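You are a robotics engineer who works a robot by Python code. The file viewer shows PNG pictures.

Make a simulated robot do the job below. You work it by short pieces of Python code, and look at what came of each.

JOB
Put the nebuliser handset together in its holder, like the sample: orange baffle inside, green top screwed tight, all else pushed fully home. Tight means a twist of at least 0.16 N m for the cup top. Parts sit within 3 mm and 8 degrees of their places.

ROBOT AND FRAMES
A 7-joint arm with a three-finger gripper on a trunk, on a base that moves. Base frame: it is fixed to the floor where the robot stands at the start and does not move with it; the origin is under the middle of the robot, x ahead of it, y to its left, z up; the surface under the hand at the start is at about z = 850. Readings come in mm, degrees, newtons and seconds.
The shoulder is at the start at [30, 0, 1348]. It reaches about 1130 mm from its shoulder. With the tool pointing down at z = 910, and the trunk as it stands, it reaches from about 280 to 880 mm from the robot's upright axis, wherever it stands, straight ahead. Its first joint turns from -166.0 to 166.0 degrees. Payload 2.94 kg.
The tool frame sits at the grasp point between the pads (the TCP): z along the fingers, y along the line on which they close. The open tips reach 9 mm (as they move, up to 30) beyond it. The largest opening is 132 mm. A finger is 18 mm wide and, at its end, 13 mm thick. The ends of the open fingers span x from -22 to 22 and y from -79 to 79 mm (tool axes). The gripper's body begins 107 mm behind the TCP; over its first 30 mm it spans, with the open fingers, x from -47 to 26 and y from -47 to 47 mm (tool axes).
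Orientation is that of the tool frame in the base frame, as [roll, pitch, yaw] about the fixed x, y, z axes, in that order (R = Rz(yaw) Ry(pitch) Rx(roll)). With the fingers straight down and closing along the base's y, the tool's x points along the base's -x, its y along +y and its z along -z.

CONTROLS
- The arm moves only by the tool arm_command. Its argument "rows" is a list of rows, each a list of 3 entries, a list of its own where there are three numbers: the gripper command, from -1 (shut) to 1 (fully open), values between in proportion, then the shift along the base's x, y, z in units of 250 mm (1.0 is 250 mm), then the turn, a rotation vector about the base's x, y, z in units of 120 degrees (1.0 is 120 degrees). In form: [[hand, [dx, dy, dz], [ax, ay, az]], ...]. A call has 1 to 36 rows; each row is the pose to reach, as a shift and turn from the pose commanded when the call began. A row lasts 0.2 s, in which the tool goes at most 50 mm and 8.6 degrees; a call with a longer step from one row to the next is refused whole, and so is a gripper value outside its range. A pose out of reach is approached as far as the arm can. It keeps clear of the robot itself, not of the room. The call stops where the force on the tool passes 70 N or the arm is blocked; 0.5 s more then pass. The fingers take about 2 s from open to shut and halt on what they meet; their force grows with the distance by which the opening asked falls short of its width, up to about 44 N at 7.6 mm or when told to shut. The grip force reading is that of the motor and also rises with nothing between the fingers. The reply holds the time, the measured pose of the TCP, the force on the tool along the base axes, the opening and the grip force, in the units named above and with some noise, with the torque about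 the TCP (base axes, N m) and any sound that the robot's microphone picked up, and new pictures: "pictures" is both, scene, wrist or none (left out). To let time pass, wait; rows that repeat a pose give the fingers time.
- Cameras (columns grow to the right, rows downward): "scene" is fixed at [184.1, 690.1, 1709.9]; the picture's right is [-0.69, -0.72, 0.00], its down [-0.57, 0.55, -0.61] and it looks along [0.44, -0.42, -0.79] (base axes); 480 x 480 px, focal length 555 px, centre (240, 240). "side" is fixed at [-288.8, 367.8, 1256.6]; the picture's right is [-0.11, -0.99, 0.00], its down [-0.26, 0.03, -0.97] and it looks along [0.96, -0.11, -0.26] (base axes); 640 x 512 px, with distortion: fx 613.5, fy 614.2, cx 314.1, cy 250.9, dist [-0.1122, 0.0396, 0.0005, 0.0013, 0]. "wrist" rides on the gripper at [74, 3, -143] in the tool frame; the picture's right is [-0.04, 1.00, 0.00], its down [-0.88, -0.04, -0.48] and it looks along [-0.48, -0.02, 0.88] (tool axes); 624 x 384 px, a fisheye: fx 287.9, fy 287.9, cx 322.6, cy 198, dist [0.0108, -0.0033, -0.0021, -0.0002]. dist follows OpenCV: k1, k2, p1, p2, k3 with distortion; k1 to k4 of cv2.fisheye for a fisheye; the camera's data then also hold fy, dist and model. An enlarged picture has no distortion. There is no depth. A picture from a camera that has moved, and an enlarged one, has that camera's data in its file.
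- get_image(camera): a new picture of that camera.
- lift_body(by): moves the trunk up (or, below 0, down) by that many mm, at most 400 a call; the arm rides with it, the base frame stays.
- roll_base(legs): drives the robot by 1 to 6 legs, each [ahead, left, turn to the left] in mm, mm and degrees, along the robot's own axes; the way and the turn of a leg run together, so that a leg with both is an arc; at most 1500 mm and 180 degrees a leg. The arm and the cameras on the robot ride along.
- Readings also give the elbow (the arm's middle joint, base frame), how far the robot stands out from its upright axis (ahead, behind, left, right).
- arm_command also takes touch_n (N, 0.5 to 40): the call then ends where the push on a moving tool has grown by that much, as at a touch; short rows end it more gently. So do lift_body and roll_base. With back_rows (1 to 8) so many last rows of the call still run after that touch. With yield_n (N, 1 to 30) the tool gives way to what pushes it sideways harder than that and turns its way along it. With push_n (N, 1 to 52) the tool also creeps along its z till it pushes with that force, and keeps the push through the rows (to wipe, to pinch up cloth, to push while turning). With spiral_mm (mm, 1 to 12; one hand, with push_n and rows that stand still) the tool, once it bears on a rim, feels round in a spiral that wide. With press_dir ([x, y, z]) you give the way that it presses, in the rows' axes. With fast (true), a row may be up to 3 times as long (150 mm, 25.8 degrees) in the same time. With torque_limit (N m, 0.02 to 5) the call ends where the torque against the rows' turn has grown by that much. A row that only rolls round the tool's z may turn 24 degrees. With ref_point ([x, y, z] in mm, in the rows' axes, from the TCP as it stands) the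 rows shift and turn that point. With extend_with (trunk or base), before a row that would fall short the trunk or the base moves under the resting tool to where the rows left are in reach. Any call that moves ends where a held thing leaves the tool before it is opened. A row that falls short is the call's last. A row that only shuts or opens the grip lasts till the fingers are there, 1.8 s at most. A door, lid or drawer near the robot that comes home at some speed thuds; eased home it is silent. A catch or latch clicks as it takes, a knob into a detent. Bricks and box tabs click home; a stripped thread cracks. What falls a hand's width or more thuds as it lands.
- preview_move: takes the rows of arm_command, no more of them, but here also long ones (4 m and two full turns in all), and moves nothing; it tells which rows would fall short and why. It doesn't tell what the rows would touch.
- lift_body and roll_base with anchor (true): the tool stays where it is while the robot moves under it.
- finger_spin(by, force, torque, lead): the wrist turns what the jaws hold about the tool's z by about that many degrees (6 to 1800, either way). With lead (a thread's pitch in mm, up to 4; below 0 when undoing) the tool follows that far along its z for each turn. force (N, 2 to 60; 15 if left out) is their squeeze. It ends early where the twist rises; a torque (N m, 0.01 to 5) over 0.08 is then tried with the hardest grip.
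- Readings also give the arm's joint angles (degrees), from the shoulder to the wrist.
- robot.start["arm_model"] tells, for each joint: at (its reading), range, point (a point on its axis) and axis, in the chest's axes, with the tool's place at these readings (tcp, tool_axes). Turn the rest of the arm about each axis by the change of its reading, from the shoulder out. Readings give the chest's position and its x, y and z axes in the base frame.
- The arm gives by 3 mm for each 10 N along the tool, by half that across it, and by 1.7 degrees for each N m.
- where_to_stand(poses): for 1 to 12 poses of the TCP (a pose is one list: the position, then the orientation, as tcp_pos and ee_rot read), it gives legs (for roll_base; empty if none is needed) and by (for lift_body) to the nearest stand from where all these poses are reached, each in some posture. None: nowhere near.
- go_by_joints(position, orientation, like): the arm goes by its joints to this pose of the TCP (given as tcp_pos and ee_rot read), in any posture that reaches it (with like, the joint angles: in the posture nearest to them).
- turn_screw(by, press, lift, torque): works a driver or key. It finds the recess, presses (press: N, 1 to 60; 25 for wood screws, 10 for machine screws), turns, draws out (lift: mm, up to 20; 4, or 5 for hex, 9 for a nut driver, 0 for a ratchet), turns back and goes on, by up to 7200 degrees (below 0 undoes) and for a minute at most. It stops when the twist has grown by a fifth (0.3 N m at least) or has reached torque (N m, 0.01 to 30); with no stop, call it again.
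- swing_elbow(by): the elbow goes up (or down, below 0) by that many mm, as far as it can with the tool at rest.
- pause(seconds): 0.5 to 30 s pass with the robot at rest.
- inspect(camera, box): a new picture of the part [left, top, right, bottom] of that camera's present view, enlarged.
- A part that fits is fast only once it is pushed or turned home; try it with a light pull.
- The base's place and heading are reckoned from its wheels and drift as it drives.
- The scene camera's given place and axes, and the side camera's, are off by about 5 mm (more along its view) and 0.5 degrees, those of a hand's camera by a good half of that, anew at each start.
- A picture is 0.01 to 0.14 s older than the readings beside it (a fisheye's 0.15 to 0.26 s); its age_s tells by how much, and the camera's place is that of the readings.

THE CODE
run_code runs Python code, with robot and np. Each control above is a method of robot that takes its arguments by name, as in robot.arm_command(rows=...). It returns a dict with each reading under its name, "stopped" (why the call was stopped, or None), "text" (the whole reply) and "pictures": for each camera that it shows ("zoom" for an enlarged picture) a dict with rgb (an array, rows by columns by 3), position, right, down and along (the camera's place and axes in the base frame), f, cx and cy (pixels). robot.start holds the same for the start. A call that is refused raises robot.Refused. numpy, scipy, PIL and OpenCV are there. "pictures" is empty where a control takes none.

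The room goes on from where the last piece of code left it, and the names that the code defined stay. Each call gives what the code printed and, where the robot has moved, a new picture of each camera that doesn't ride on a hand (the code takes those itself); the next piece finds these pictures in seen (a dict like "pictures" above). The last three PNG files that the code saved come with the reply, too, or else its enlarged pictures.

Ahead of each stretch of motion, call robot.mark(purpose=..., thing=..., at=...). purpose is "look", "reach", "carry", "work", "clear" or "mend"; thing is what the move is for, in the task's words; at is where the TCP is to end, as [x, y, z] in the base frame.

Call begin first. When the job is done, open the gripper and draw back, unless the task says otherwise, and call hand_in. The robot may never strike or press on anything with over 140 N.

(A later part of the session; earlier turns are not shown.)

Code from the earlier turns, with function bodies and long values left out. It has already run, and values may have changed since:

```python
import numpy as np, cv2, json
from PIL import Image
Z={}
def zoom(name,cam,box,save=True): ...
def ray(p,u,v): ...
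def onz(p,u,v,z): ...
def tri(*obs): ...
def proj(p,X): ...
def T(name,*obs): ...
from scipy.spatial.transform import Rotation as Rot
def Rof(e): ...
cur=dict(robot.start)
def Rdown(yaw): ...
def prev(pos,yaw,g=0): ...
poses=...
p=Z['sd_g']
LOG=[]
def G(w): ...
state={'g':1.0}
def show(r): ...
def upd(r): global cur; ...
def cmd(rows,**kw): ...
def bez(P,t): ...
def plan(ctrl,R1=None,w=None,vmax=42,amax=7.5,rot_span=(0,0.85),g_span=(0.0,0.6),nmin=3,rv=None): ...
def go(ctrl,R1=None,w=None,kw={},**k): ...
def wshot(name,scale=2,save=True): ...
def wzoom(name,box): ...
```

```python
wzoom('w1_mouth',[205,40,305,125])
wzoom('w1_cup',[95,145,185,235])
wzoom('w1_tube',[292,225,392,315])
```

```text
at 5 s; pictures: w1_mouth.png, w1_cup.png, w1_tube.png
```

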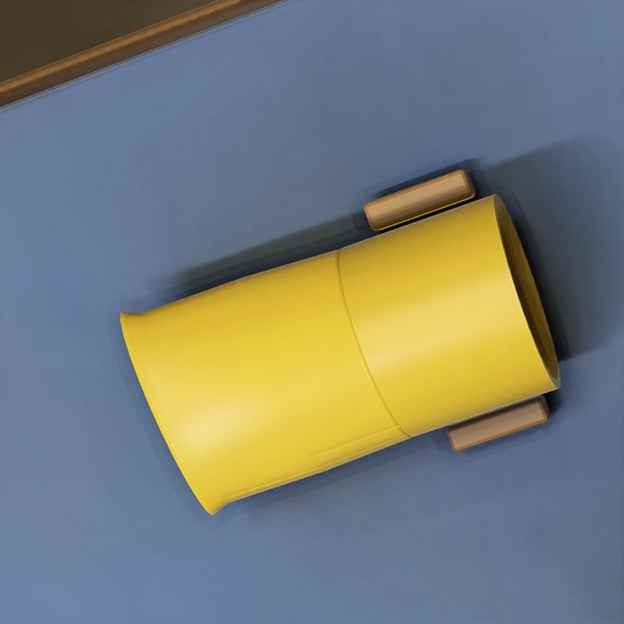

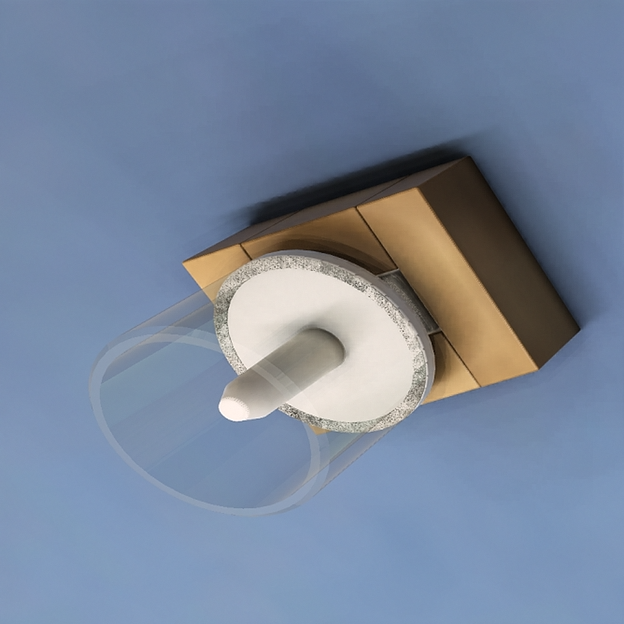

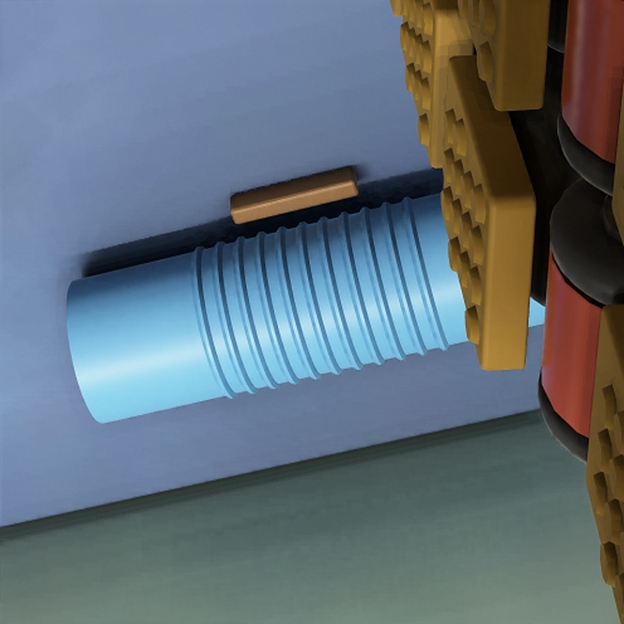

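```python
from scipy.optimize import least_squares
for k in ['w0','w_cup','w_T','w_green']: Z[k]['tcp']=robot.start['tcp_pos']; Z[k]['rot']=robot.start['ee_rot']
def camof(n): return 'w' if n.startswith('w') else n[:2]
CAL={'w':np.zeros(6),'sc':np.zeros(6),'sd':np.zeros(6)}
def corr(p,c):
    q=dict(p); A=np.stack([p['right'],p['down'],p['along']],1)
    U,_,Vt=np.linalg.svd(A); A=U@Vt
    q['position']=np.array(p['position'])+A@c[:3]
    B=A@Rot.from_rotvec(c[3:],degrees=True).as_matrix()
    q['right'],q['down'],q['along']=B.T
    return q
def C(n): return corr(Z[n],CAL[camof(n)])
PTS={
'noz':[('sc_cup',245,193),('sd_cup',304.5,172),('w_T',203.5,207.5),('w1_cup',234,408)],
'h1t':[('sc_cup',258,367),('sd_cup',219,366),('w_T',200,152.5),('w1_cup',417,186)],
'h1b':[('sc_cup',257,396),('sd_cup',221,438),('w1_cup',469,156)],
'h2t':[('sc_cup',359,223),('sd_cup',441,333),('w_T',107,178),('w1_cup',182,262)],
'h3t':[('sc_cup',131,295),('sd_cup',179,296),('w1_cup',538,371)],
'h3b':[('sc_cup',133,326),('w1_cup',580,330)],
'baf':[('sc_baf',81,173),('sd_baf',171,104),('w_T',527,132.5),('w1_baf',315.5,263),('sc1',331,314.5),('sd1',298,325)],
'Ttop':[('sc_T',228,279),('sd_T',265.5,146),('w_T',307,318)],
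'pur':[('sc_T',215,62),('sd_T',508.5,157),('w_T',113,416)],
'gre':[('sc_green',241,178),('sd_green',333,174)],
'spur':[('sc_s',258.5,118),('sd_s',341,49)],
'sh1':[('sc_s',272,430),('sd_s2',231,335)],
'sh2':[('sc_s',352,335),('sd_s2',406,313)],
}
# tool-frame points: (picture, pose, tool xyz, u, v)
pose1=(list(cur['tcp_pos']),list(cur['ee_rot']))
TP=[('w1_baf',pose1,[9,-21,30.5],146,333),('w1_baf',pose1,[-9,-21,30.5],159,452),('w1_baf',pose1,[22,21,30.5],464,223),('w1_baf',pose1,[4,21,30.5],463,350),('w1_baf',pose1,[-4,21,30.5],463,409),('w1_baf',pose1,[-22,21,30.5],462,512),
    ('sd1',pose1,[22,21,30.5],198,246),('sd1',pose1,[-22,21,30.5],239,182),('sd1',pose1,[9,-21,30.5],379,220)]
def tool2base(pose,x): return np.array(pose[0])+Rof(pose[1]).apply(x)
def bundle(verbose=True):
    names=list(PTS); X0=[tri(*[(C(a),u,v) for a,u,v in PTS[n]])[0] for n in names]
    poses=sorted({tuple(Z[a]['tcp']) for n in names for a,_,_ in PTS[n] if a[0]=='w'})
    def unpack(x):
        cal={'w':x[:6],'sc':x[6:12],'sd':x[12:18]}; X=x[18:18+3*len(names)].reshape(-1,3); pe=x[18+3*len(names):].reshape(-1,6); return cal,X,pe
    def res(x,det=False):
        cal,X,pe=unpack(x); out=[];D=[]
        cc={}
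        for n,Xi in zip(names,X):
            for a,u,v in PTS[n]:
                if a not in cc:
                    c=cal[camof(a)]
                    if a[0]=='w': c=c+pe[poses.index(tuple(Z[a]['tcp']))]
                    cc[a]=corr(Z[a],c)
                e=(proj(cc[a],Xi)[0]-[u,v]); out+=list(e/1.5); D.append((n,a,e.round(1)))
        for a,pose,xt,u,v in TP:
            e=proj(corr(Z[a],cal[camof(a)]),tool2base(pose,xt))[0]-[u,v]; out+=list(e/4); D.append((xt,a,e.round(1)))
        out+=list(cal['w']/[2,2,2,.25,.25,.25])+list(cal['sc']/[4,4,6,.4,.4,.4])+list(cal['sd']/[4,4,6,.4,.4,.4])+list((pe/[.4,.4,.4,.08,.08,.08]).ravel())
        return D if det else np.array(out)
    x0=np.r_[CAL['w'],CAL['sc'],CAL['sd'],np.ravel(X0),np.zeros(6*len(poses))]
    s=least_squares(res,x0,loss='soft_l1',f_scale=2)
    cal,X,pe=unpack(s.x); CAL.update(cal)
    if verbose:
        print({k:v.round(2).tolist() for k,v in cal.items()}, 'cost',s.cost); print('pose err',pe.round(2).tolist())
        for n,Xi in zip(names,X): print(n,Xi.round(1))
        for d in res(s.x,True):
            if np.abs(d[2]).max()>2.5: print('  res',d)
    return dict(zip(names,X))
XP=bundle()
```

```text
{'w': [-0.83, -2.15, -4.81, 0.24, 0.2, 0.22], 'sc': [2.42, 3.0, -3.1, -0.23, 0.02, -0.57], 'sd': [-0.36, -0.01, 0.46, -0.04, -0.1, 0.02]} cost 12.816016975924203
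pose err [[0.09, 0.08, 0.02, -0.0, 0.01, 0.02], [0.04, -0.03, -0.06, 0.01, 0.03, -0.01]]
noz [530.4 371.6 915.7]
h1t [503.3 392.6 878.9]
h1b [503.4 392.6 860.7]
h2t [516.7 340.  878.6]
h3t [544.5 402.9 878.9]
h3b [543.9 403.5 861.7]
baf [499.  557.3 902. ]
Ttop [603.3 473.1 913.6]
pur [690.2 415.5 873.7]
gre [637.6 141.6 904.4]
spur [ 713.7  216.7 1002. ]
sh1 [686.4 238.  878. ]
sh2 [699.9 185.1 877.5]
  res ([9, -21, 30.5], 'w1_baf', array([-0.8, -3.6]))
  res ([-4, 21, 30.5], 'w1_baf', array([-0.3, -2.9]))
  res ([-22, 21, 30.5], 'w1_baf', array([-0.3,  9.2]))
  res ([9, -21, 30.5], 'sd1', array([-3.6, -0. ]))
at 5 s; pictures: none, as the robot has not moved
```

```python
def base2tool(pose,X): return Rof(pose[1]).inv().apply(np.array(X)-np.array(pose[0]))
for a,pose,xt,u,v in TP:
    print(a,xt,'nominal proj',proj(Z[a],tool2base(pose,xt))[0].round(1),'seen',(u,v))
for a,pose,xt,u,v in TP[:6]:
    print(xt, base2tool(pose,onz(Z[a],u,v,pose[0][2]-30.5)).round(1))
T('finger1 tip',('w1_baf',464,223),('sd1',198,246))
T('finger2 tip',('w1_baf',462,512),('sd1',239,182))
T('thumb tip',('w1_baf',146,333),('sd1',379,220))
T('baffle',('w1_baf',315.5,263),('sd1',298,325),('sc1',331,314.5))
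T('noz',('w1_cup',234,408),('sd_cup',304.5,172),('sc_cup',245,193))
T('j4',('sd1',137,145),('sc1',241,356))
T('j3',('sd1',125,48),('sc1',224,314))
print(cur['tcp_pos'])
TPs=TP; TP=[]; CAL={'w':np.zeros(6),'sc':np.zeros(6),'sd':np.zeros(6)}
XP=bundle()
```

```text
w1_baf [9, -21, 30.5] nominal proj [140.2 301.9] seen (146, 333)
w1_baf [-9, -21, 30.5] nominal proj [153.3 427.6] seen (159, 452)
w1_baf [22, 21, 30.5] nominal proj [468.  190.5] seen (464, 223)
w1_baf [4, 21, 30.5] nominal proj [466.5 326.1] seen (463, 350)
w1_baf [-4, 21, 30.5] nominal proj [465.8 382.4] seen (463, 409)
w1_baf [-22, 21, 30.5] nominal proj [464.5 501.1] seen (462, 512)
sd1 [22, 21, 30.5] nominal proj [191.3 248.2] seen (198, 246)
sd1 [-22, 21, 30.5] nominal proj [231.4 182.9] seen (239, 182)
sd1 [9, -21, 30.5] nominal proj [368.4 222.2] seen (379, 220)
[9, -21, 30.5] [  4.7 -20.6  30.4]
[-9, -21, 30.5] [-12.7 -20.5  30.4]
[22, 21, 30.5] [17.8 20.6 30.6]
[4, 21, 30.5] [ 0.6 20.6 30.6]
[-4, 21, 30.5] [-7.9 20.7 30.6]
[-22, 21, 30.5] [-23.8  20.7  30.6]
finger1 tip [488.3 576.2 930.8] [0.1, 0.1]
finger2 tip [530.1 575.5 931.3] [0.6, 0.6]
thumb tip [501.9 533.7 930. ] [0.8, 0.8]
baffle [506.5 556.2 900. ] [2.8, 1.2, 3.8]
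    sc+sd [503.4 556.7 900.5] [0.2, 0.2]  sc+w [497.6 557.9 924.5] [2.7, 2.7]  sd+w [509.9 556.1 898.6] [2.0, 2.0]
noz [538.2 368.9 913. ] [1.9, 0.6, 2.0]
    sc+sd [536.4 369.9 913.3] [0.7, 0.7]  sc+w [540.4 365.7 908.5] [1.6, 1.6]  sd+w [539.8 368.6 913. ] [1.0, 1.0]
j4 [492.3 587.7 958.6] [2.1, 2.1]
j3 [491.8 588.  985.2] [2.1, 2.1]
[505.5, 555.3, 962.7]
{'w': [-0.28, 0.48, -0.55, 0.14, 0.16, 0.18], 'sc': [0.41, 2.32, -1.31, -0.16, -0.05, -0.59], 'sd': [-0.12, 1.57, 3.92, 0.0, -0.12, -0.1]} cost 5.914467768175078
pose err [[-0.0, 0.03, 0.03, 0.01, -0.0, 0.02], [-0.01, -0.02, -0.05, 0.01, 0.02, -0.0]]
noz [535.3 371.2 913.1]
h1t [508.3 392.1 876.1]
h1b [508.4 392.1 857.8]
h2t [521.7 339.4 875.9]
h3t [549.6 402.5 876.1]
h3b [548.9 403.2 859.1]
baf [504.  557.3 898.8]
Ttop [608.5 472.9 910.7]
pur [695.6 415.3 871. ]
gre [643.  140.8 902.2]
spur [ 719.1  216.2 1000. ]
sh1 [691.9 237.4 875.6]
sh2 [705.4 184.4 875.2]
at 5 s; pictures: none, as the robot has not moved
```

```python
TP=[('w1_baf',pose1,[8.7,-21,30.5],146,333),('w1_baf',pose1,[-8.7,-21,30.5],159,452),('w1_baf',pose1,[21.6,21,30.5],464,223),('w1_baf',pose1,[4.2,21,30.5],463,350),('w1_baf',pose1,[-4.2,21,30.5],463,409),
    ('sd1',pose1,[21.6,21,30.5],198,246),('sd1',pose1,[-21.6,21,30.5],239,182),('sd1',pose1,[8.7,-21,30.5],379,220)]
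XP=bundle()
def circ(c,r,ax=(0,0,1),n=90):
    ax=np.array(ax,float);ax/=np.linalg.norm(ax);a=np.cross(ax,[0.3,0.2,0.9] if abs(ax[2])<0.9 else [1,0,0]);a/=np.linalg.norm(a);b=np.cross(ax,a)
    t=np.linspace(0,2*np.pi,n);return np.array(c)+r*(np.outer(np.cos(t),a)+np.outer(np.sin(t),b))
def over(names,curves,out,sc=1.5,crop=None):
    ims=[]
    for i,n in enumerate(names):
        p=C(n); im=cv2.resize(np.ascontiguousarray(p['rgb']),None,fx=sc,fy=sc,interpolation=cv2.INTER_CUBIC)
        for cv_ in curves:
            uv=proj(p,cv_)*sc
            for q in uv: cv2.circle(im,(int(round(q[0]*8)),int(round(q[1]*8))),8,(255,0,0),-1,cv2.LINE_AA,3)
        if crop: 
            l,t,r_,b=[int(v*sc) for v in crop[i]]; im=im[t:b,l:r_]
        ims.append(im)
    H=max(i.shape[0] for i in ims); Image.fromarray(np.hstack([np.pad(i,((0,H-i.shape[0]),(0,0),(0,0))) for i in ims])).save(out+'.png')
cx,cy=XP['noz'][:2]
over(['sc_cup','sd_cup','w1_cup'],[circ([cx,cy,921],20,n=50),circ([cx,cy,891.3],20,n=50),circ([cx,cy,891.3],4.4,n=16)],'o1',sc=1.6,crop=[(120,100,370,400),(170,100,450,440),(70,140,470,540)])
bx,by=XP['baf'][:2]
over(['sc_baf','sd_baf','w1_baf'],[circ([bx,by,900],8,n=30),circ([bx,by,863.3],13,n=40),circ([bx,by,860.7],13,n=40)],'o2',sc=2.4,crop=[(30,130,160,290),(110,80,260,310),(220,90,410,330)])
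```

```text
{'w': [-0.85, -2.15, -4.22, 0.27, 0.21, 0.23], 'sc': [2.53, 2.95, -2.04, -0.25, 0.01, -0.55], 'sd': [-0.46, -0.09, 1.21, -0.08, -0.1, 0.07]} cost 10.03506184449765
pose err [[0.08, 0.11, -0.01, -0.01, 0.01, 0.02], [0.05, -0.01, -0.07, 0.01, 0.04, -0.0]]
noz [530.5 371.8 915.4]
h1t [503.4 392.7 878.6]
h1b [503.5 392.8 860.5]
h2t [516.8 340.1 878.3]
h3t [544.5 403.1 878.6]
h3b [543.9 403.7 861.4]
baf [499.1 557.3 901.9]
Ttop [603.3 473.1 913.3]
pur [690.2 415.6 873.4]
gre [637.7 141.8 903.7]
spur [ 713.7  216.8 1001.3]
sh1 [686.4 238.2 877.5]
sh2 [699.9 185.4 876.8]
  res ([8.7, -21, 30.5], 'sd1', array([-3.4, -0.9]))
at 5 s; pictures: o1.png, o2.png
```

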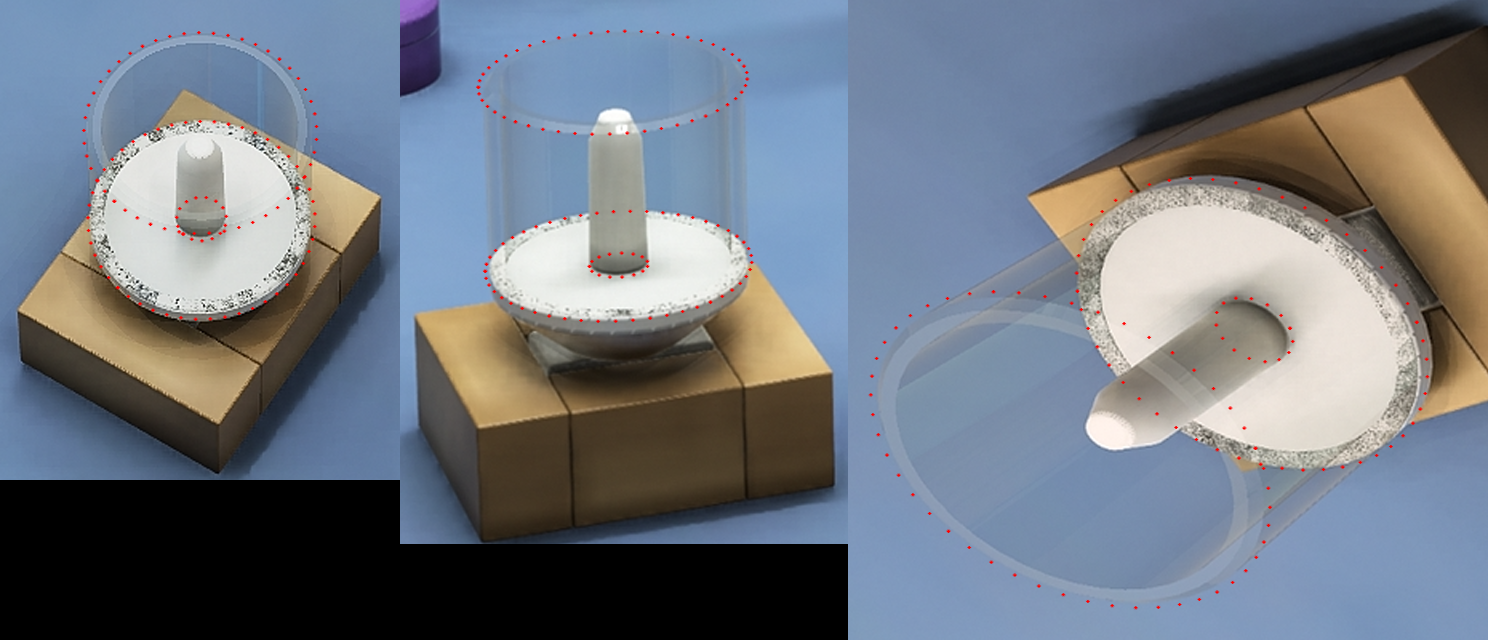

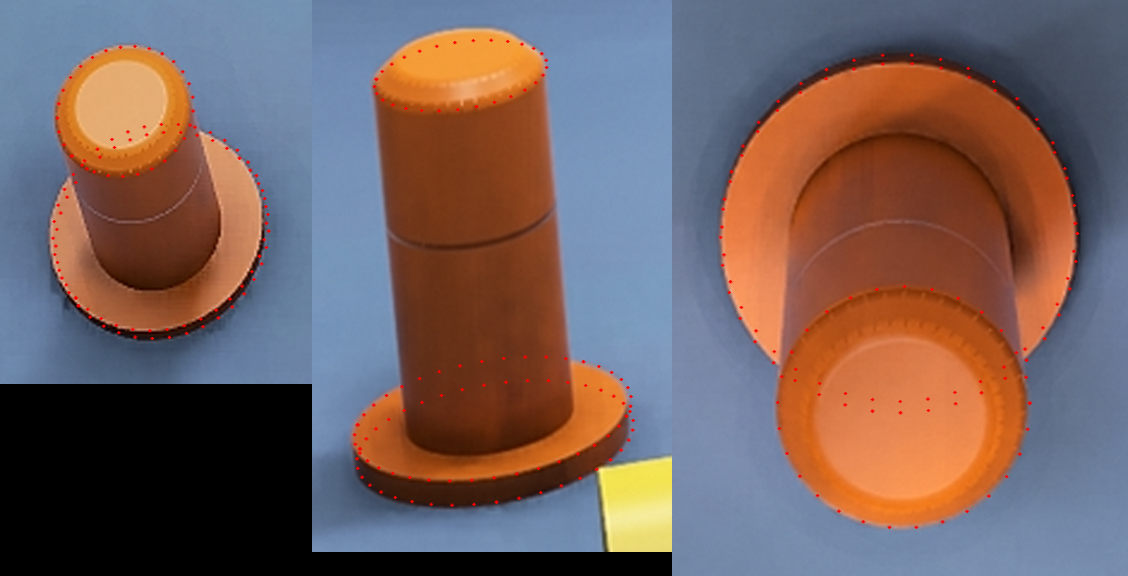

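```python
r=go([[499.3,556.8,945],[499.3,556.8,921.6]],Rdown(180),w=30,vmax=14)
r=cmd([[G(8),[0,0,0],[0,0,0]]])
wzoom('w2_baf',[272,125,372,225])
zoom('sd2','side',[70,320,176,405])
```

```text
t 6.6 pos [499.2, 556.7, 922.0] rot [-179.8, -0.1, -179.8] F [0.4, -0.8, 0.8] Tq [-0.01, 0.03, 0.01] open 29.6 gf 0.1 stopped None
    joint angles: [-49.9, 57.6, 19.3, 61.7, -0.1, 41.1, 49.9] | joints allow a turn about the tool's z of: [120.0, -220.0]
t 8.2 pos [498.8, 556.8, 921.9] rot [-179.7, -0.2, -179.8] F [0.5, 0.6, 0.0] Tq [0.0, 0.01, 0.02] open 14.3 gf 27.5 stopped None
    mean force: [0.06, 0.04, 0.27] | joint angles: [-49.9, 57.6, 19.3, 61.7, -0.1, 41.3, 49.8] | joints allow a turn about the tool's z of: [120.0, -220.0]
at 8 s; pictures: scene, side, w2_baf.png, sd2.png
```

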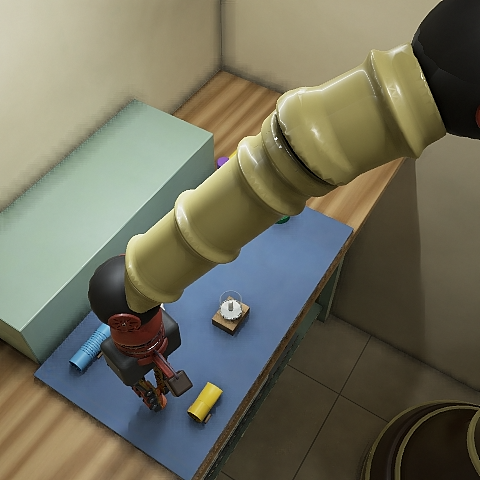

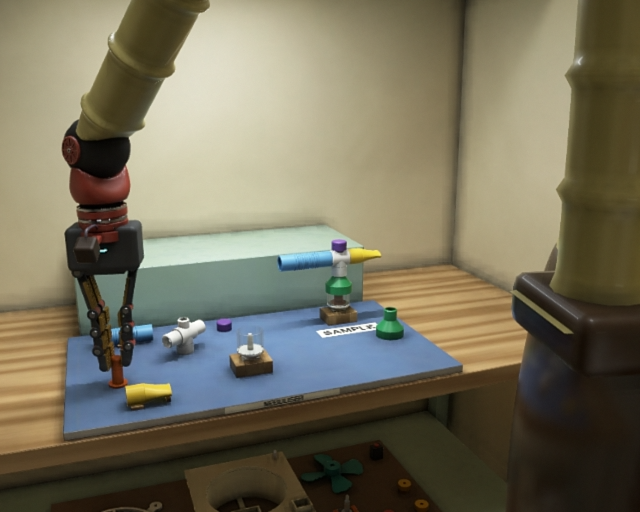

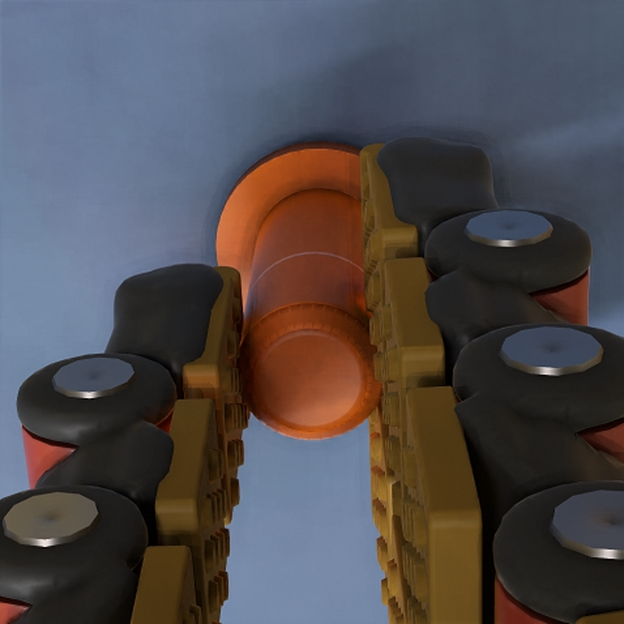

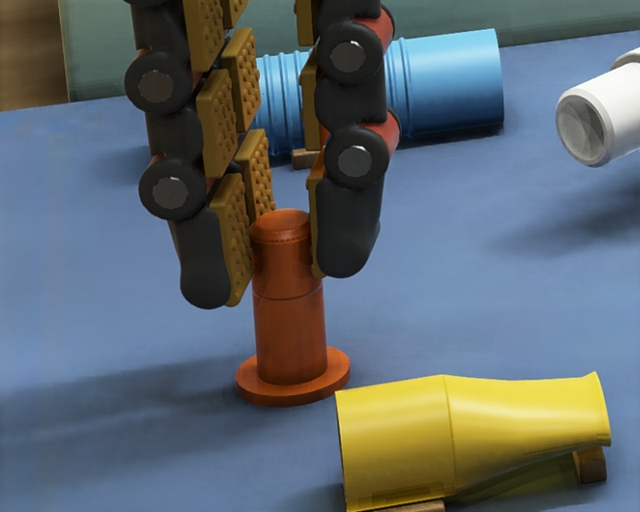

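```python
robot.mark(purpose='carry',thing='orange baffle',at=[530.5,371.5,953])
r=go([[499,557,1020],[515,470,1020],[530.5,371.5,1030],[530.5,371.5,989]],Rdown(180),vmax=30)
wzoom('w3_baf',[272,105,372,205])
zoom('sd3','side',[200,285,306,370])
zoom('sc3','scene',[190,255,270,335])
```

```text
t 10.9 pos [530.6, 369.1, 989.0] rot [179.8, 0.4, -179.8] F [0.3, -1.5, -0.3] Tq [0.02, 0.01, 0.01] open 14.3 gf 27.1 stopped None
    joint angles: [-36.4, 36.9, 27.4, 82.9, 0.0, 32.1, 36.2] | joints allow a turn about the tool's z of: [130.0, -200.0]
at 11 s; pictures: scene, side, w3_baf.png, sd3.png, sc3.png
```

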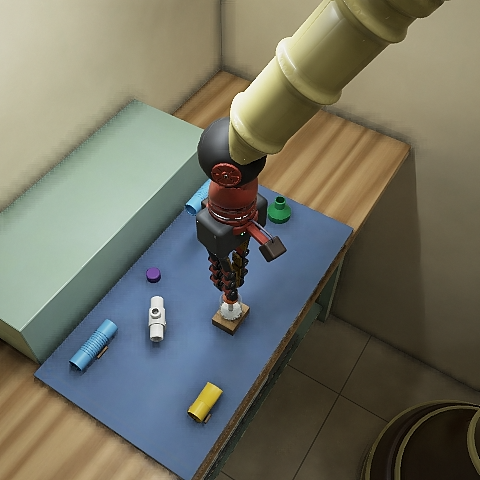

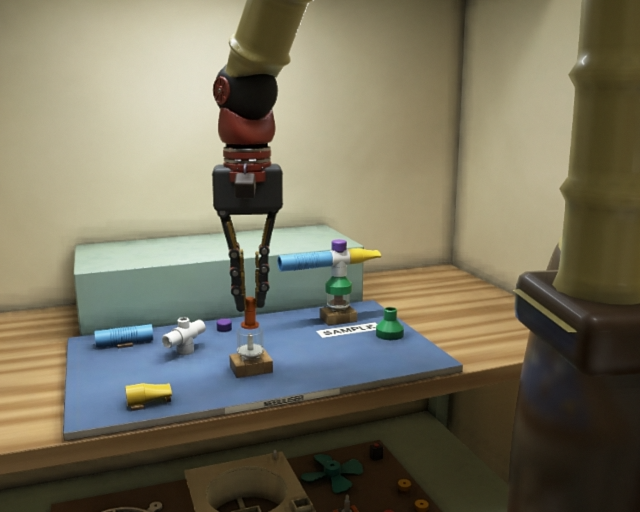

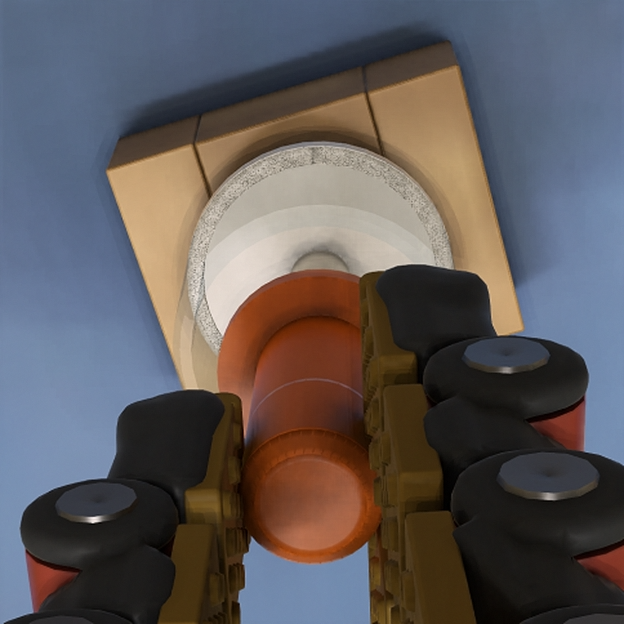

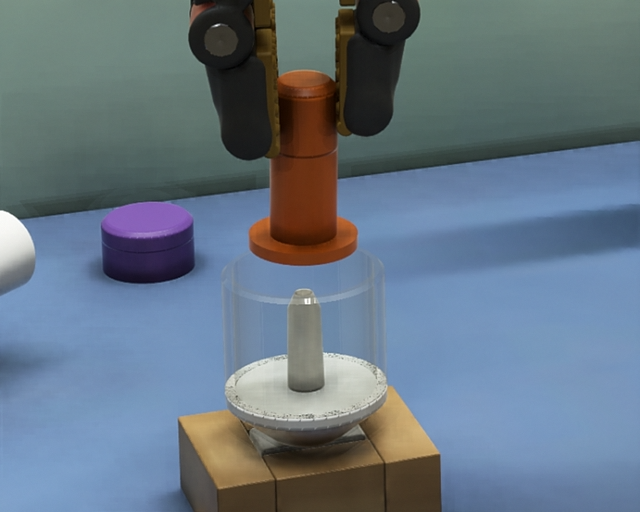

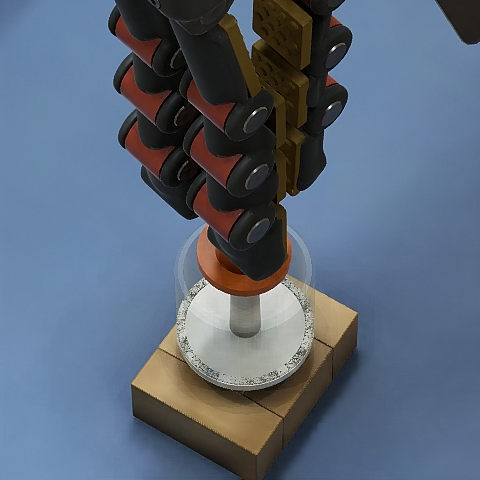

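```python
from scipy.ndimage import map_coordinates, gaussian_filter
def unit(v): v=np.array(v,float); return v/np.linalg.norm(v)
_S={}
def smooth(n):
    if n not in _S or _S[n][0] is not Z[n]['rgb']: _S[n]=(Z[n]['rgb'],gaussian_filter(Z[n]['rgb'].astype(float),(0.8,0.8,0)))
    return _S[n][1]
def arc(p,c,r,ax,a0,a1,n=24):
    # angle 0 = side of the circle facing the camera; positive = counter-clockwise about ax
    ax=unit(ax); v=np.array(p['position'])-c; a=unit(v-ax*(v@ax)); b=np.cross(ax,a); t=np.radians(np.linspace(a0,a1,n))
    return c+r*(np.outer(np.cos(t),a)+np.outer(np.sin(t),b))
def sil(p,c0,c1,r,side,n=14,r1=None):
    ax=unit(c1-c0); v=np.array(p['position'])-c0; v=v-ax*(v@ax); d=np.linalg.norm(v); a=v/d; b=np.cross(ax,a); s=r/d
    e=a*s+side*b*np.sqrt(1-s*s); t=np.linspace(0,1,n)[:,None]; r1=r if r1 is None else r1
    return c0+(c1-c0)*t+e*(r+(r1-r)*t)
def efit(model,x0,prior=None,wins=(8,5,3,2.5),out=None,sc=1.5,crop=None):
    x=np.array(x0,float); x00=x.copy()
    for W in wins:
        cs=model(x); tg=[]
        for n,pts in cs:
            uv=proj(C(n),pts); t=np.gradient(uv,axis=0); t/=np.linalg.norm(t,axis=1)[:,None]+1e-9; nr=np.stack([-t[:,1],t[:,0]],1)
            s=np.arange(-W,W+.01,.25); P=uv[:,None]+nr[:,None]*s[None,:,None]; im=smooth(n)
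            v=np.stack([map_coordinates(im[...,k],[P[...,1]-.5,P[...,0]-.5],order=1,mode='nearest') for k in range(3)],-1)
            g=np.linalg.norm(np.gradient(v,axis=1),axis=2)*4; gi=g*(1-0.4*(s/W)**2); i=gi.argmax(1); st=g[np.arange(len(i)),i]
            w=np.clip(st/8,0,1)*((i>0)&(i<len(s)-1))
            tg.append((uv+nr*s[i][:,None],nr,w))
        cams={n:C(n) for n,_ in cs}
        def res(x):
            o=[(((proj(cams[n],pts)-q)*nr).sum(1)*w) for (n,pts),(q,nr,w) in zip(model(x),tg)]
            if prior is not None: o.append((x-x00)/np.array(prior,float))
            return np.concatenate(o)
        s_=least_squares(res,x,loss='soft_l1',f_scale=0.7); x=s_.x
    print('fit',x.round(2).tolist(),'rms',round(float(np.sqrt(np.mean(s_.fun**2))),2))
    if out:
        ims=[]; cs=model(x); names=list(dict.fromkeys(n for n,_ in cs))
        for j,n in enumerate(names):
            im=cv2.resize(np.ascontiguousarray(Z[n]['rgb']),None,fx=sc,fy=sc,interpolation=cv2.INTER_CUBIC); al=[]
            for m,pts in cs:
                if m==n:
                    for q in proj(C(n),pts)*sc-.5: cv2.circle(im,(int(round(q[0]*8)),int(round(q[1]*8))),9,(255,0,0) if crop is None else crop,-1,cv2.LINE_AA,3); al.append(q)
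            al=np.array(al); l,t=np.maximum(al.min(0)-50,0).astype(int); r_,b=(al.max(0)+50).astype(int); ims.append(im[t:b,l:r_])
        H=max(i.shape[0] for i in ims); Image.fromarray(np.hstack([np.pad(i,((0,H-i.shape[0]),(0,0),(0,0))) for i in ims])).save(out+'.png')
    return x
def m_baf(x):
    b=np.array(x[:3]); ax=unit([np.radians(x[3]),np.radians(x[4]),1]); o=[]
    p=C('sd3'); o+=[('sd3',arc(p,b,13,ax,-80,80)),('sd3',arc(p,b+2.6*ax,13,ax,95,135,8)),('sd3',arc(p,b+2.6*ax,13,ax,-135,-95,8)),('sd3',sil(p,b+8*ax,b+21*ax,8,1)),('sd3',sil(p,b+8*ax,b+21*ax,8,-1)),('sd3',arc(p,b+39.6*ax,8,ax,-80,80,12))]
    p=C('sc3'); o+=[('sc3',arc(p,b,13,ax,-80,70))]
    p=C('w3_baf'); o+=[('w3_baf',arc(p,b,13,ax,-10,80) if False else arc(p,b,13,ax,-5,85)),('w3_baf',arc(p,b+39.6*ax,8,ax,120,240))]
    return o
xb=efit(m_baf,[530.3,372.2,927.8,0,-2],prior=[5,5,5,5,5],out='o1',crop=(0,255,0))
def m_cup(x):
    b=np.array(x[:3]); ax=np.array([0,0,1.]); o=[]
    p=C('sd3'); o+=[('sd3',arc(p,b,x[3],ax,100,160,10)),('sd3',arc(p,b,x[3],ax,-160,-100,10)),('sd3',sil(p,b+3*ax,b+18*ax,4.1,1)),('sd3',sil(p,b+3*ax,b+18*ax,4.1,-1)),('sd3',arc(p,b-2*ax,x[3],ax,-70,70,16))]
    p=C('sc3'); o+=[('sc3',arc(p,b-2*ax,x[3],ax,-70,70)),('sc3',sil(p,b+3*ax,b+15*ax,4.1,1)),('sc3',sil(p,b+3*ax,b+15*ax,4.1,-1))]
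    p=C('w3_baf'); o+=[('w3_baf',arc(p,b-2*ax,x[3],ax,-70,70))]
    return o
xc=efit(m_cup,[530.5,371.8,891.5,19.3],prior=[5,5,5,1],out='o2')
print(cur['tcp_pos'],cur['ee_rot'])
```

```text
fit [530.76, 370.98, 927.8, -1.13, -0.43] rms 1.03
fit [530.77, 371.7, 891.16, 19.5] rms 0.68
[530.6, 369.1, 989.0] [179.8, 0.4, -179.8]
at 11 s; pictures: o1.png, o2.png
```

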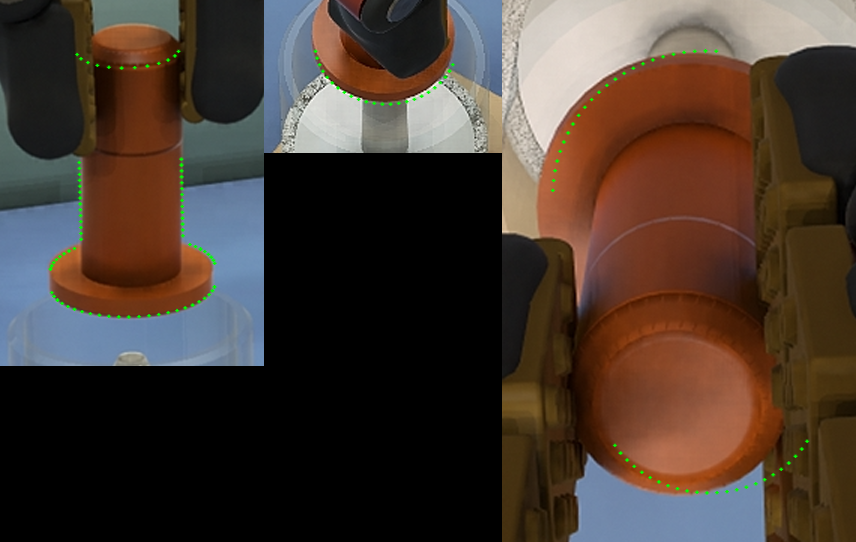

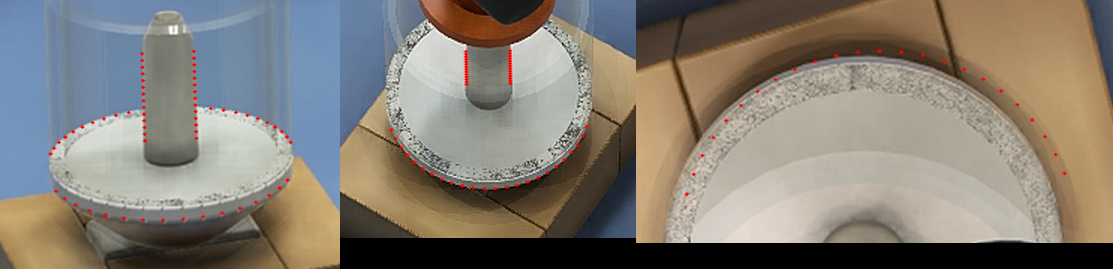

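```python
def rel(steps,g=None,**kw):
    g=state['g'] if g is None else g
    rows=[[g,(np.array(s[:3],float)/250).tolist(),(np.array(s[3:6],float)/120).tolist() if len(s)>3 else [0,0,0]] for s in steps]
    return cmd(rows,**kw)
r=rel([[-0.2,0.6,-z,0.2,-0.3,0] for z in (5,10,14,18,22,26,30,33,35,37,39,41)],touch_n=10)
zoom('sd4','side',[200,295,306,380])
```

```text
t 13.7 pos [530.1, 371.7, 952.0] rot [179.6, 0.4, -179.8] F [-1.2, -0.8, 8.6] Tq [-0.07, 0.08, 0.0] open 14.3 gf 27.3 stopped None
    joint angles: [-36.5, 40.7, 28.2, 80.6, 0.1, 29.7, 36.2] | joints allow a turn about the tool's z of: [130.0, -200.0]
at 14 s; pictures: scene, side, sd4.png
```

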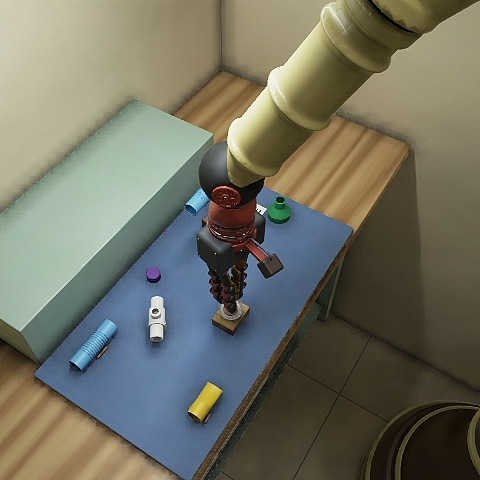

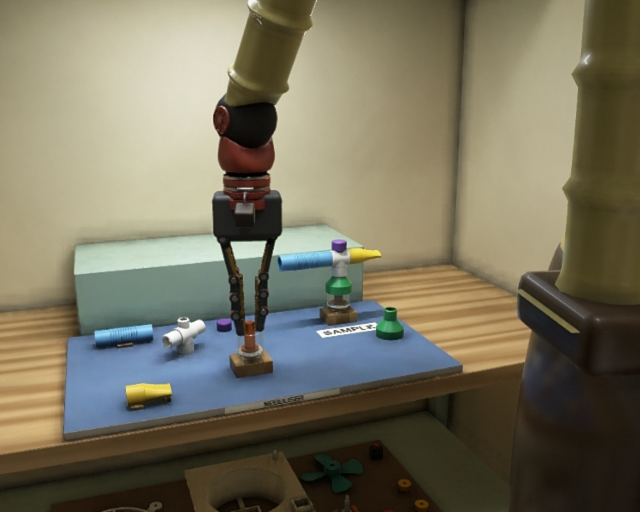

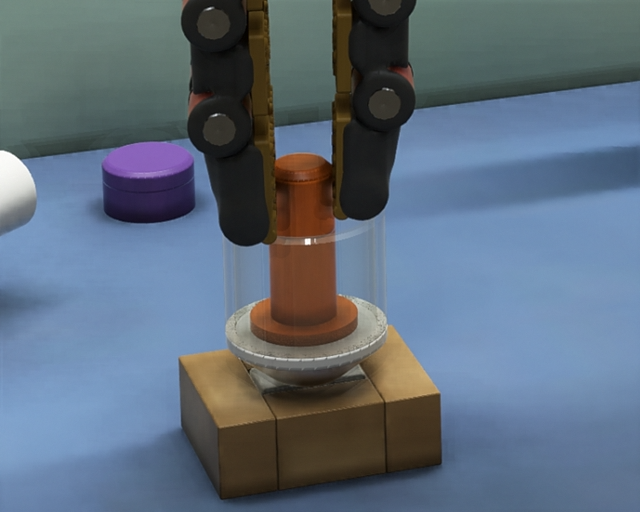

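```python
robot.mark(purpose='work',thing='orange baffle',at=[530.3,371.7,951.5])
r=rel([[0,0,-1.5],[0,0,-3],[0,0,-3],[0,0,-3]])
r=rel([[0,0,3],[0,0,6],[0,0,8],[0,0,8.5],[0,0,8.5],[0,0,8.5]])
zoom('sd5','side',[200,295,306,380])
```

```text
t 14.6 pos [530.5, 371.9, 951.9] rot [179.7, 0.4, -179.7] F [-1.3, -0.3, 15.8] Tq [-0.05, 0.13, 0.01] open 14.3 gf 27.3 stopped None
    mean force: [-2.16, -0.82, 15.31] | joint angles: [-36.5, 40.9, 28.2, 80.4, 0.3, 29.7, 36.0] | joints allow a turn about the tool's z of: [130.0, -200.0]
t 15.9 pos [529.8, 371.9, 954.5] rot [179.7, 0.5, -179.7] F [0.3, 0.6, -0.2] Tq [-0.04, -0.01, 0.01] open 14.3 gf 26.7 stopped None
    mean force: [-0.21, 0.18, -0.44] | joint angles: [-36.6, 40.2, 28.4, 81.0, 0.2, 29.4, 36.2] | joints allow a turn about the tool's z of: [130.0, -200.0]
at 16 s; pictures: scene, side, sd5.png
```

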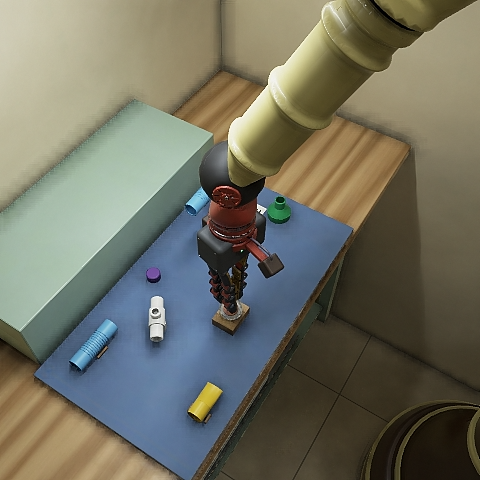

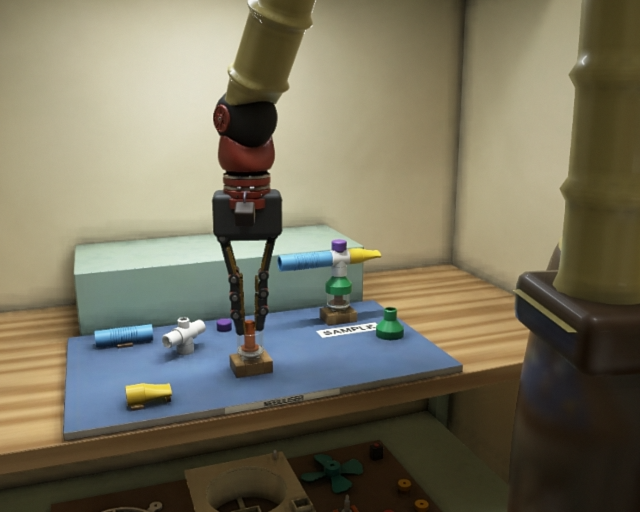

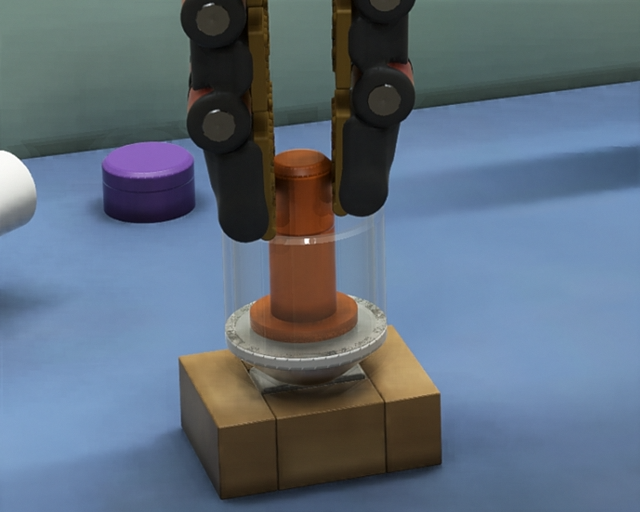

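```python
UP=np.array([0,0,1.])
def m_green(x):
    b=np.array(x[:3]); R,h1,rn,h2,h3=x[3:8]; o=[]
    for n in ('sd_green','sc_green'):
        p=C(n)
        o+=[(n,arc(p,b,R,UP,-75,75)),(n,arc(p,b+h1*UP,R,UP,-75,75)),(n,arc(p,b+h2*UP,rn,UP,-70,70,12)),(n,arc(p,b+h3*UP,rn-2.3,UP,0,350,20)),(n,sil(p,b+(h2+2)*UP,b+(h3-3)*UP,rn,1,6)),(n,sil(p,b+(h2+2)*UP,b+(h3-3)*UP,rn,-1,6)),(n,sil(p,b+2*UP,b+(h1-2)*UP,R,1,6)),(n,sil(p,b+2*UP,b+(h1-2)*UP,R,-1,6))]
    return o
xg=efit(m_green,[637.7,141.8,858.5,23.3,14,11,29.5,45],out='o1',sc=2.5)
def m_samp(x):
    cx,cy,zf,zg,zg1,zt,zt1,zp,zp1,zb=x; o=[]; P=lambda z:np.array([cx,cy,z])
    for n in ('sd_s','sc_s'):
        p=C(n); lo=-75 if n=='sd_s' else -10
        o+=[(n,arc(p,P(zf-2),19.5,UP,-70,70)),(n,arc(p,P(zg),xg[3],UP,-70,75)),(n,arc(p,P(zg1),xg[3],UP,lo,75)),(n,arc(p,P(zt),13.3,UP,lo,75,12)),(n,arc(p,P(zt1),13.3,UP,lo+10,75,12)),(n,arc(p,P(zp),13,UP,-75,75,12)),(n,arc(p,P(zp1-1),13,UP,100,260,12))]
    p=C('sd_s'); o+=[('sd_s',arc(p,P(zb),13,UP,-60,60,12))]
    return o
xs=efit(m_samp,[713.7,216.8,890.5,912,926,942,958,986,1001.3,891],out='o2',sc=2.2)
```

```text
fit [637.09, 141.94, 858.22, 23.11, 13.95, 10.68, 27.89, 46.0] rms 0.44
fit [714.31, 216.5, 892.36, 912.08, 926.12, 941.94, 958.11, 986.99, 1001.88, 890.3] rms 0.57
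at 16 s; pictures: o1.png, o2.png
```

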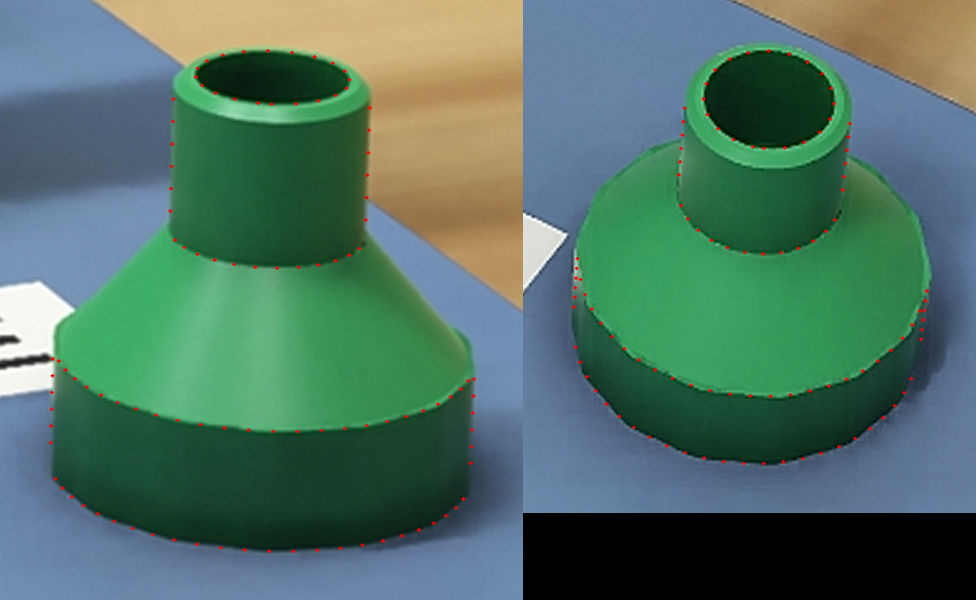

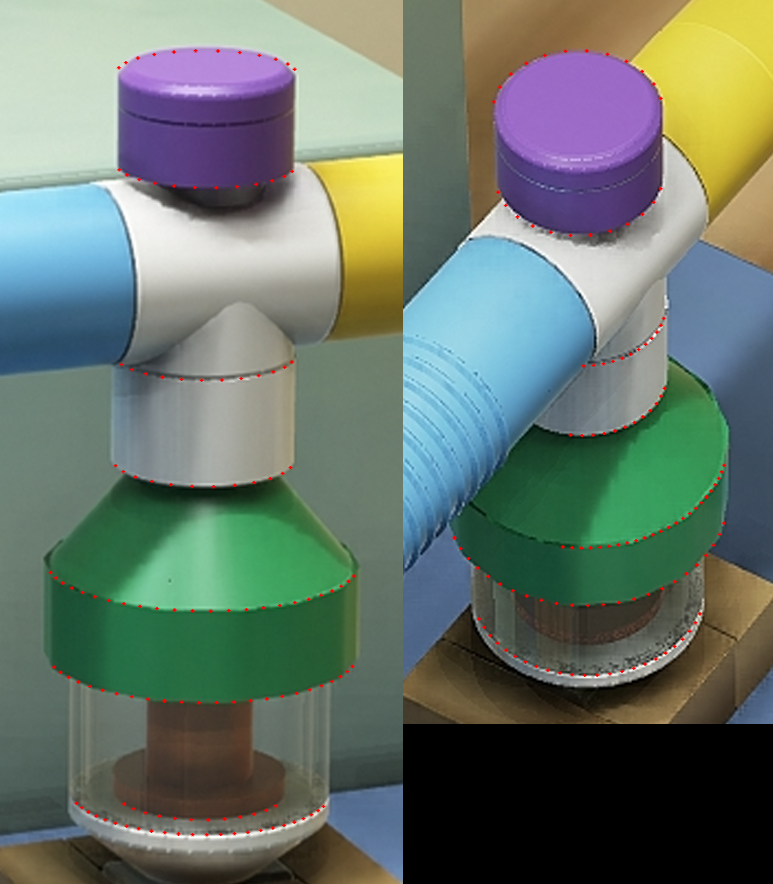

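```python
robot.mark(purpose='clear',thing='orange baffle',at=[530.3,371.8,985])
g0=state['g']
r=cmd([[g0,[0,0,-2.2/250],[0,0,0]],[G(30),[0,0,-2.2/250],[0,0,0]]])
robot.mark(purpose='reach',thing='green top',at=[637.3,141.8,918])
r=go([[530.3,371.8,1040],[580,260,1020],[637.3,141.8,1010],[637.3,141.8,952]],Rdown(265),w=42,vmax=32,rot_span=(0.12,0.95),g_span=(0.2,0.7),amax=8.3)
wshot('w4',save=False)
wzoom('w4_g',[262,95,382,215])
zoom('sd6','side',[335,265,441,350])
zoom('sd6c','side',[200,295,306,380])
```

```text
t 16.8 pos [529.8, 371.7, 954.2] rot [179.7, 0.4, -179.7] F [-0.4, 0.2, 2.6] Tq [0.02, -0.02, -0.02] open 30.0 gf 0.1 stopped None
    joint angles: [-36.5, 40.3, 28.3, 80.9, 0.2, 29.6, 36.2] | joints allow a turn about the tool's z of: [130.0, -200.0]
t 20.5 pos [639.4, 141.0, 950.5] rot [-179.8, 0.3, -95.2] F [0.5, 0.2, 0.5] Tq [0.0, 0.0, 0.01] open 42.2 gf 0.1 stopped None
    joint angles: [-12.9, 40.7, 28.8, 79.7, 0.6, 30.3, -72.5] | joints allow a turn about the tool's z of: [240.0, -100.0]
at 21 s; pictures: scene, side, w4_g.png, sd6.png, sd6c.png
```

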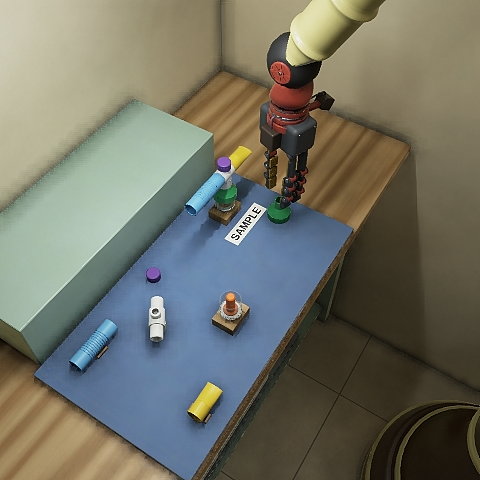

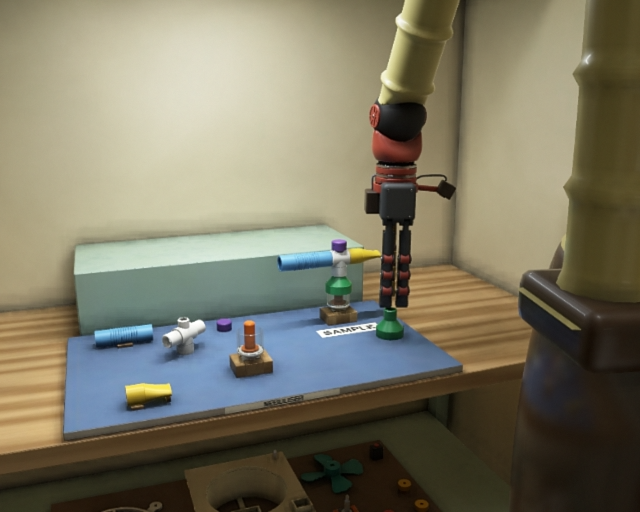

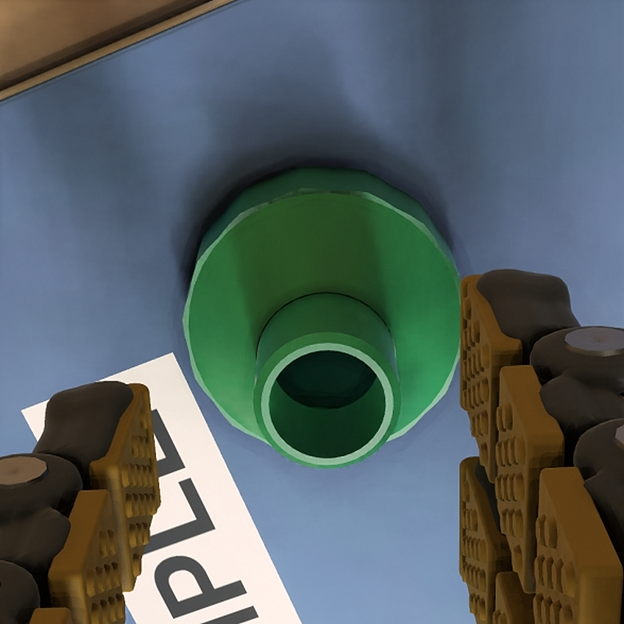

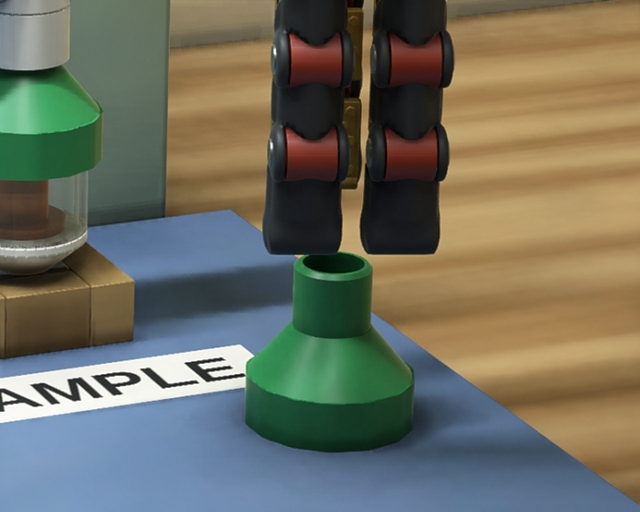

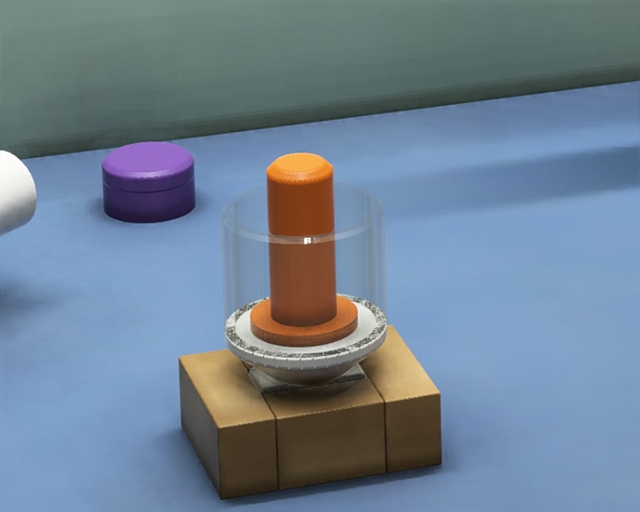

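```python
def pose(): return (list(cur['tcp_pos']),list(cur['ee_rot']))
pose4=pose()
PTS['gre']=[('sc_green',241,178.5),('sd_green',333,174),('w4_g',326.5,404)]
def m_g4(x):
    b=np.array(x[:3]); n='w4_g'; p=C(n)
    return [(n,arc(p,b,23.1,UP,-60,60)),(n,arc(p,b+14*UP,23.1,UP,50,130,12)),(n,arc(p,b+28*UP,10.7,UP,-70,70,12)),(n,arc(p,b+46*UP,x[3],UP,0,350,30))]
x=efit(m_g4,list(onz(C('w4_g'),326.5,404,904.2)[:2])+[858.2,8.3],prior=[5,5,1,1],out='o1')
print('tool',base2tool(pose4,[x[0],x[1],904]).round(1))
for xt,u,v in [([8.7,-21,30.5],147,386),([-8.7,-21,30.5],161,503),([21.6,21,30.5],462,276),([-4.2,21,30.5],460,461)]:
    print(proj(C('w4_g'),tool2base(pose4,xt))[0].round(1),u,v)
print(proj(C('sd6'),[tool2base(pose4,[21.6,33,30]),tool2base(pose4,[-21.6,33,30])]).round(1))
```

```text
fit [636.31, 143.83, 860.2, 8.47] rms 0.67
tool [-2.3  3.5 46.5]
[141.7 377.5] 147 386
[154.5 494.5] 161 503
[457.8 268.9] 462 276
[457.2 451.7] 460 461
[[435.4 245.5]
 [272.1 246. ]]
at 21 s; pictures: o1.png
```

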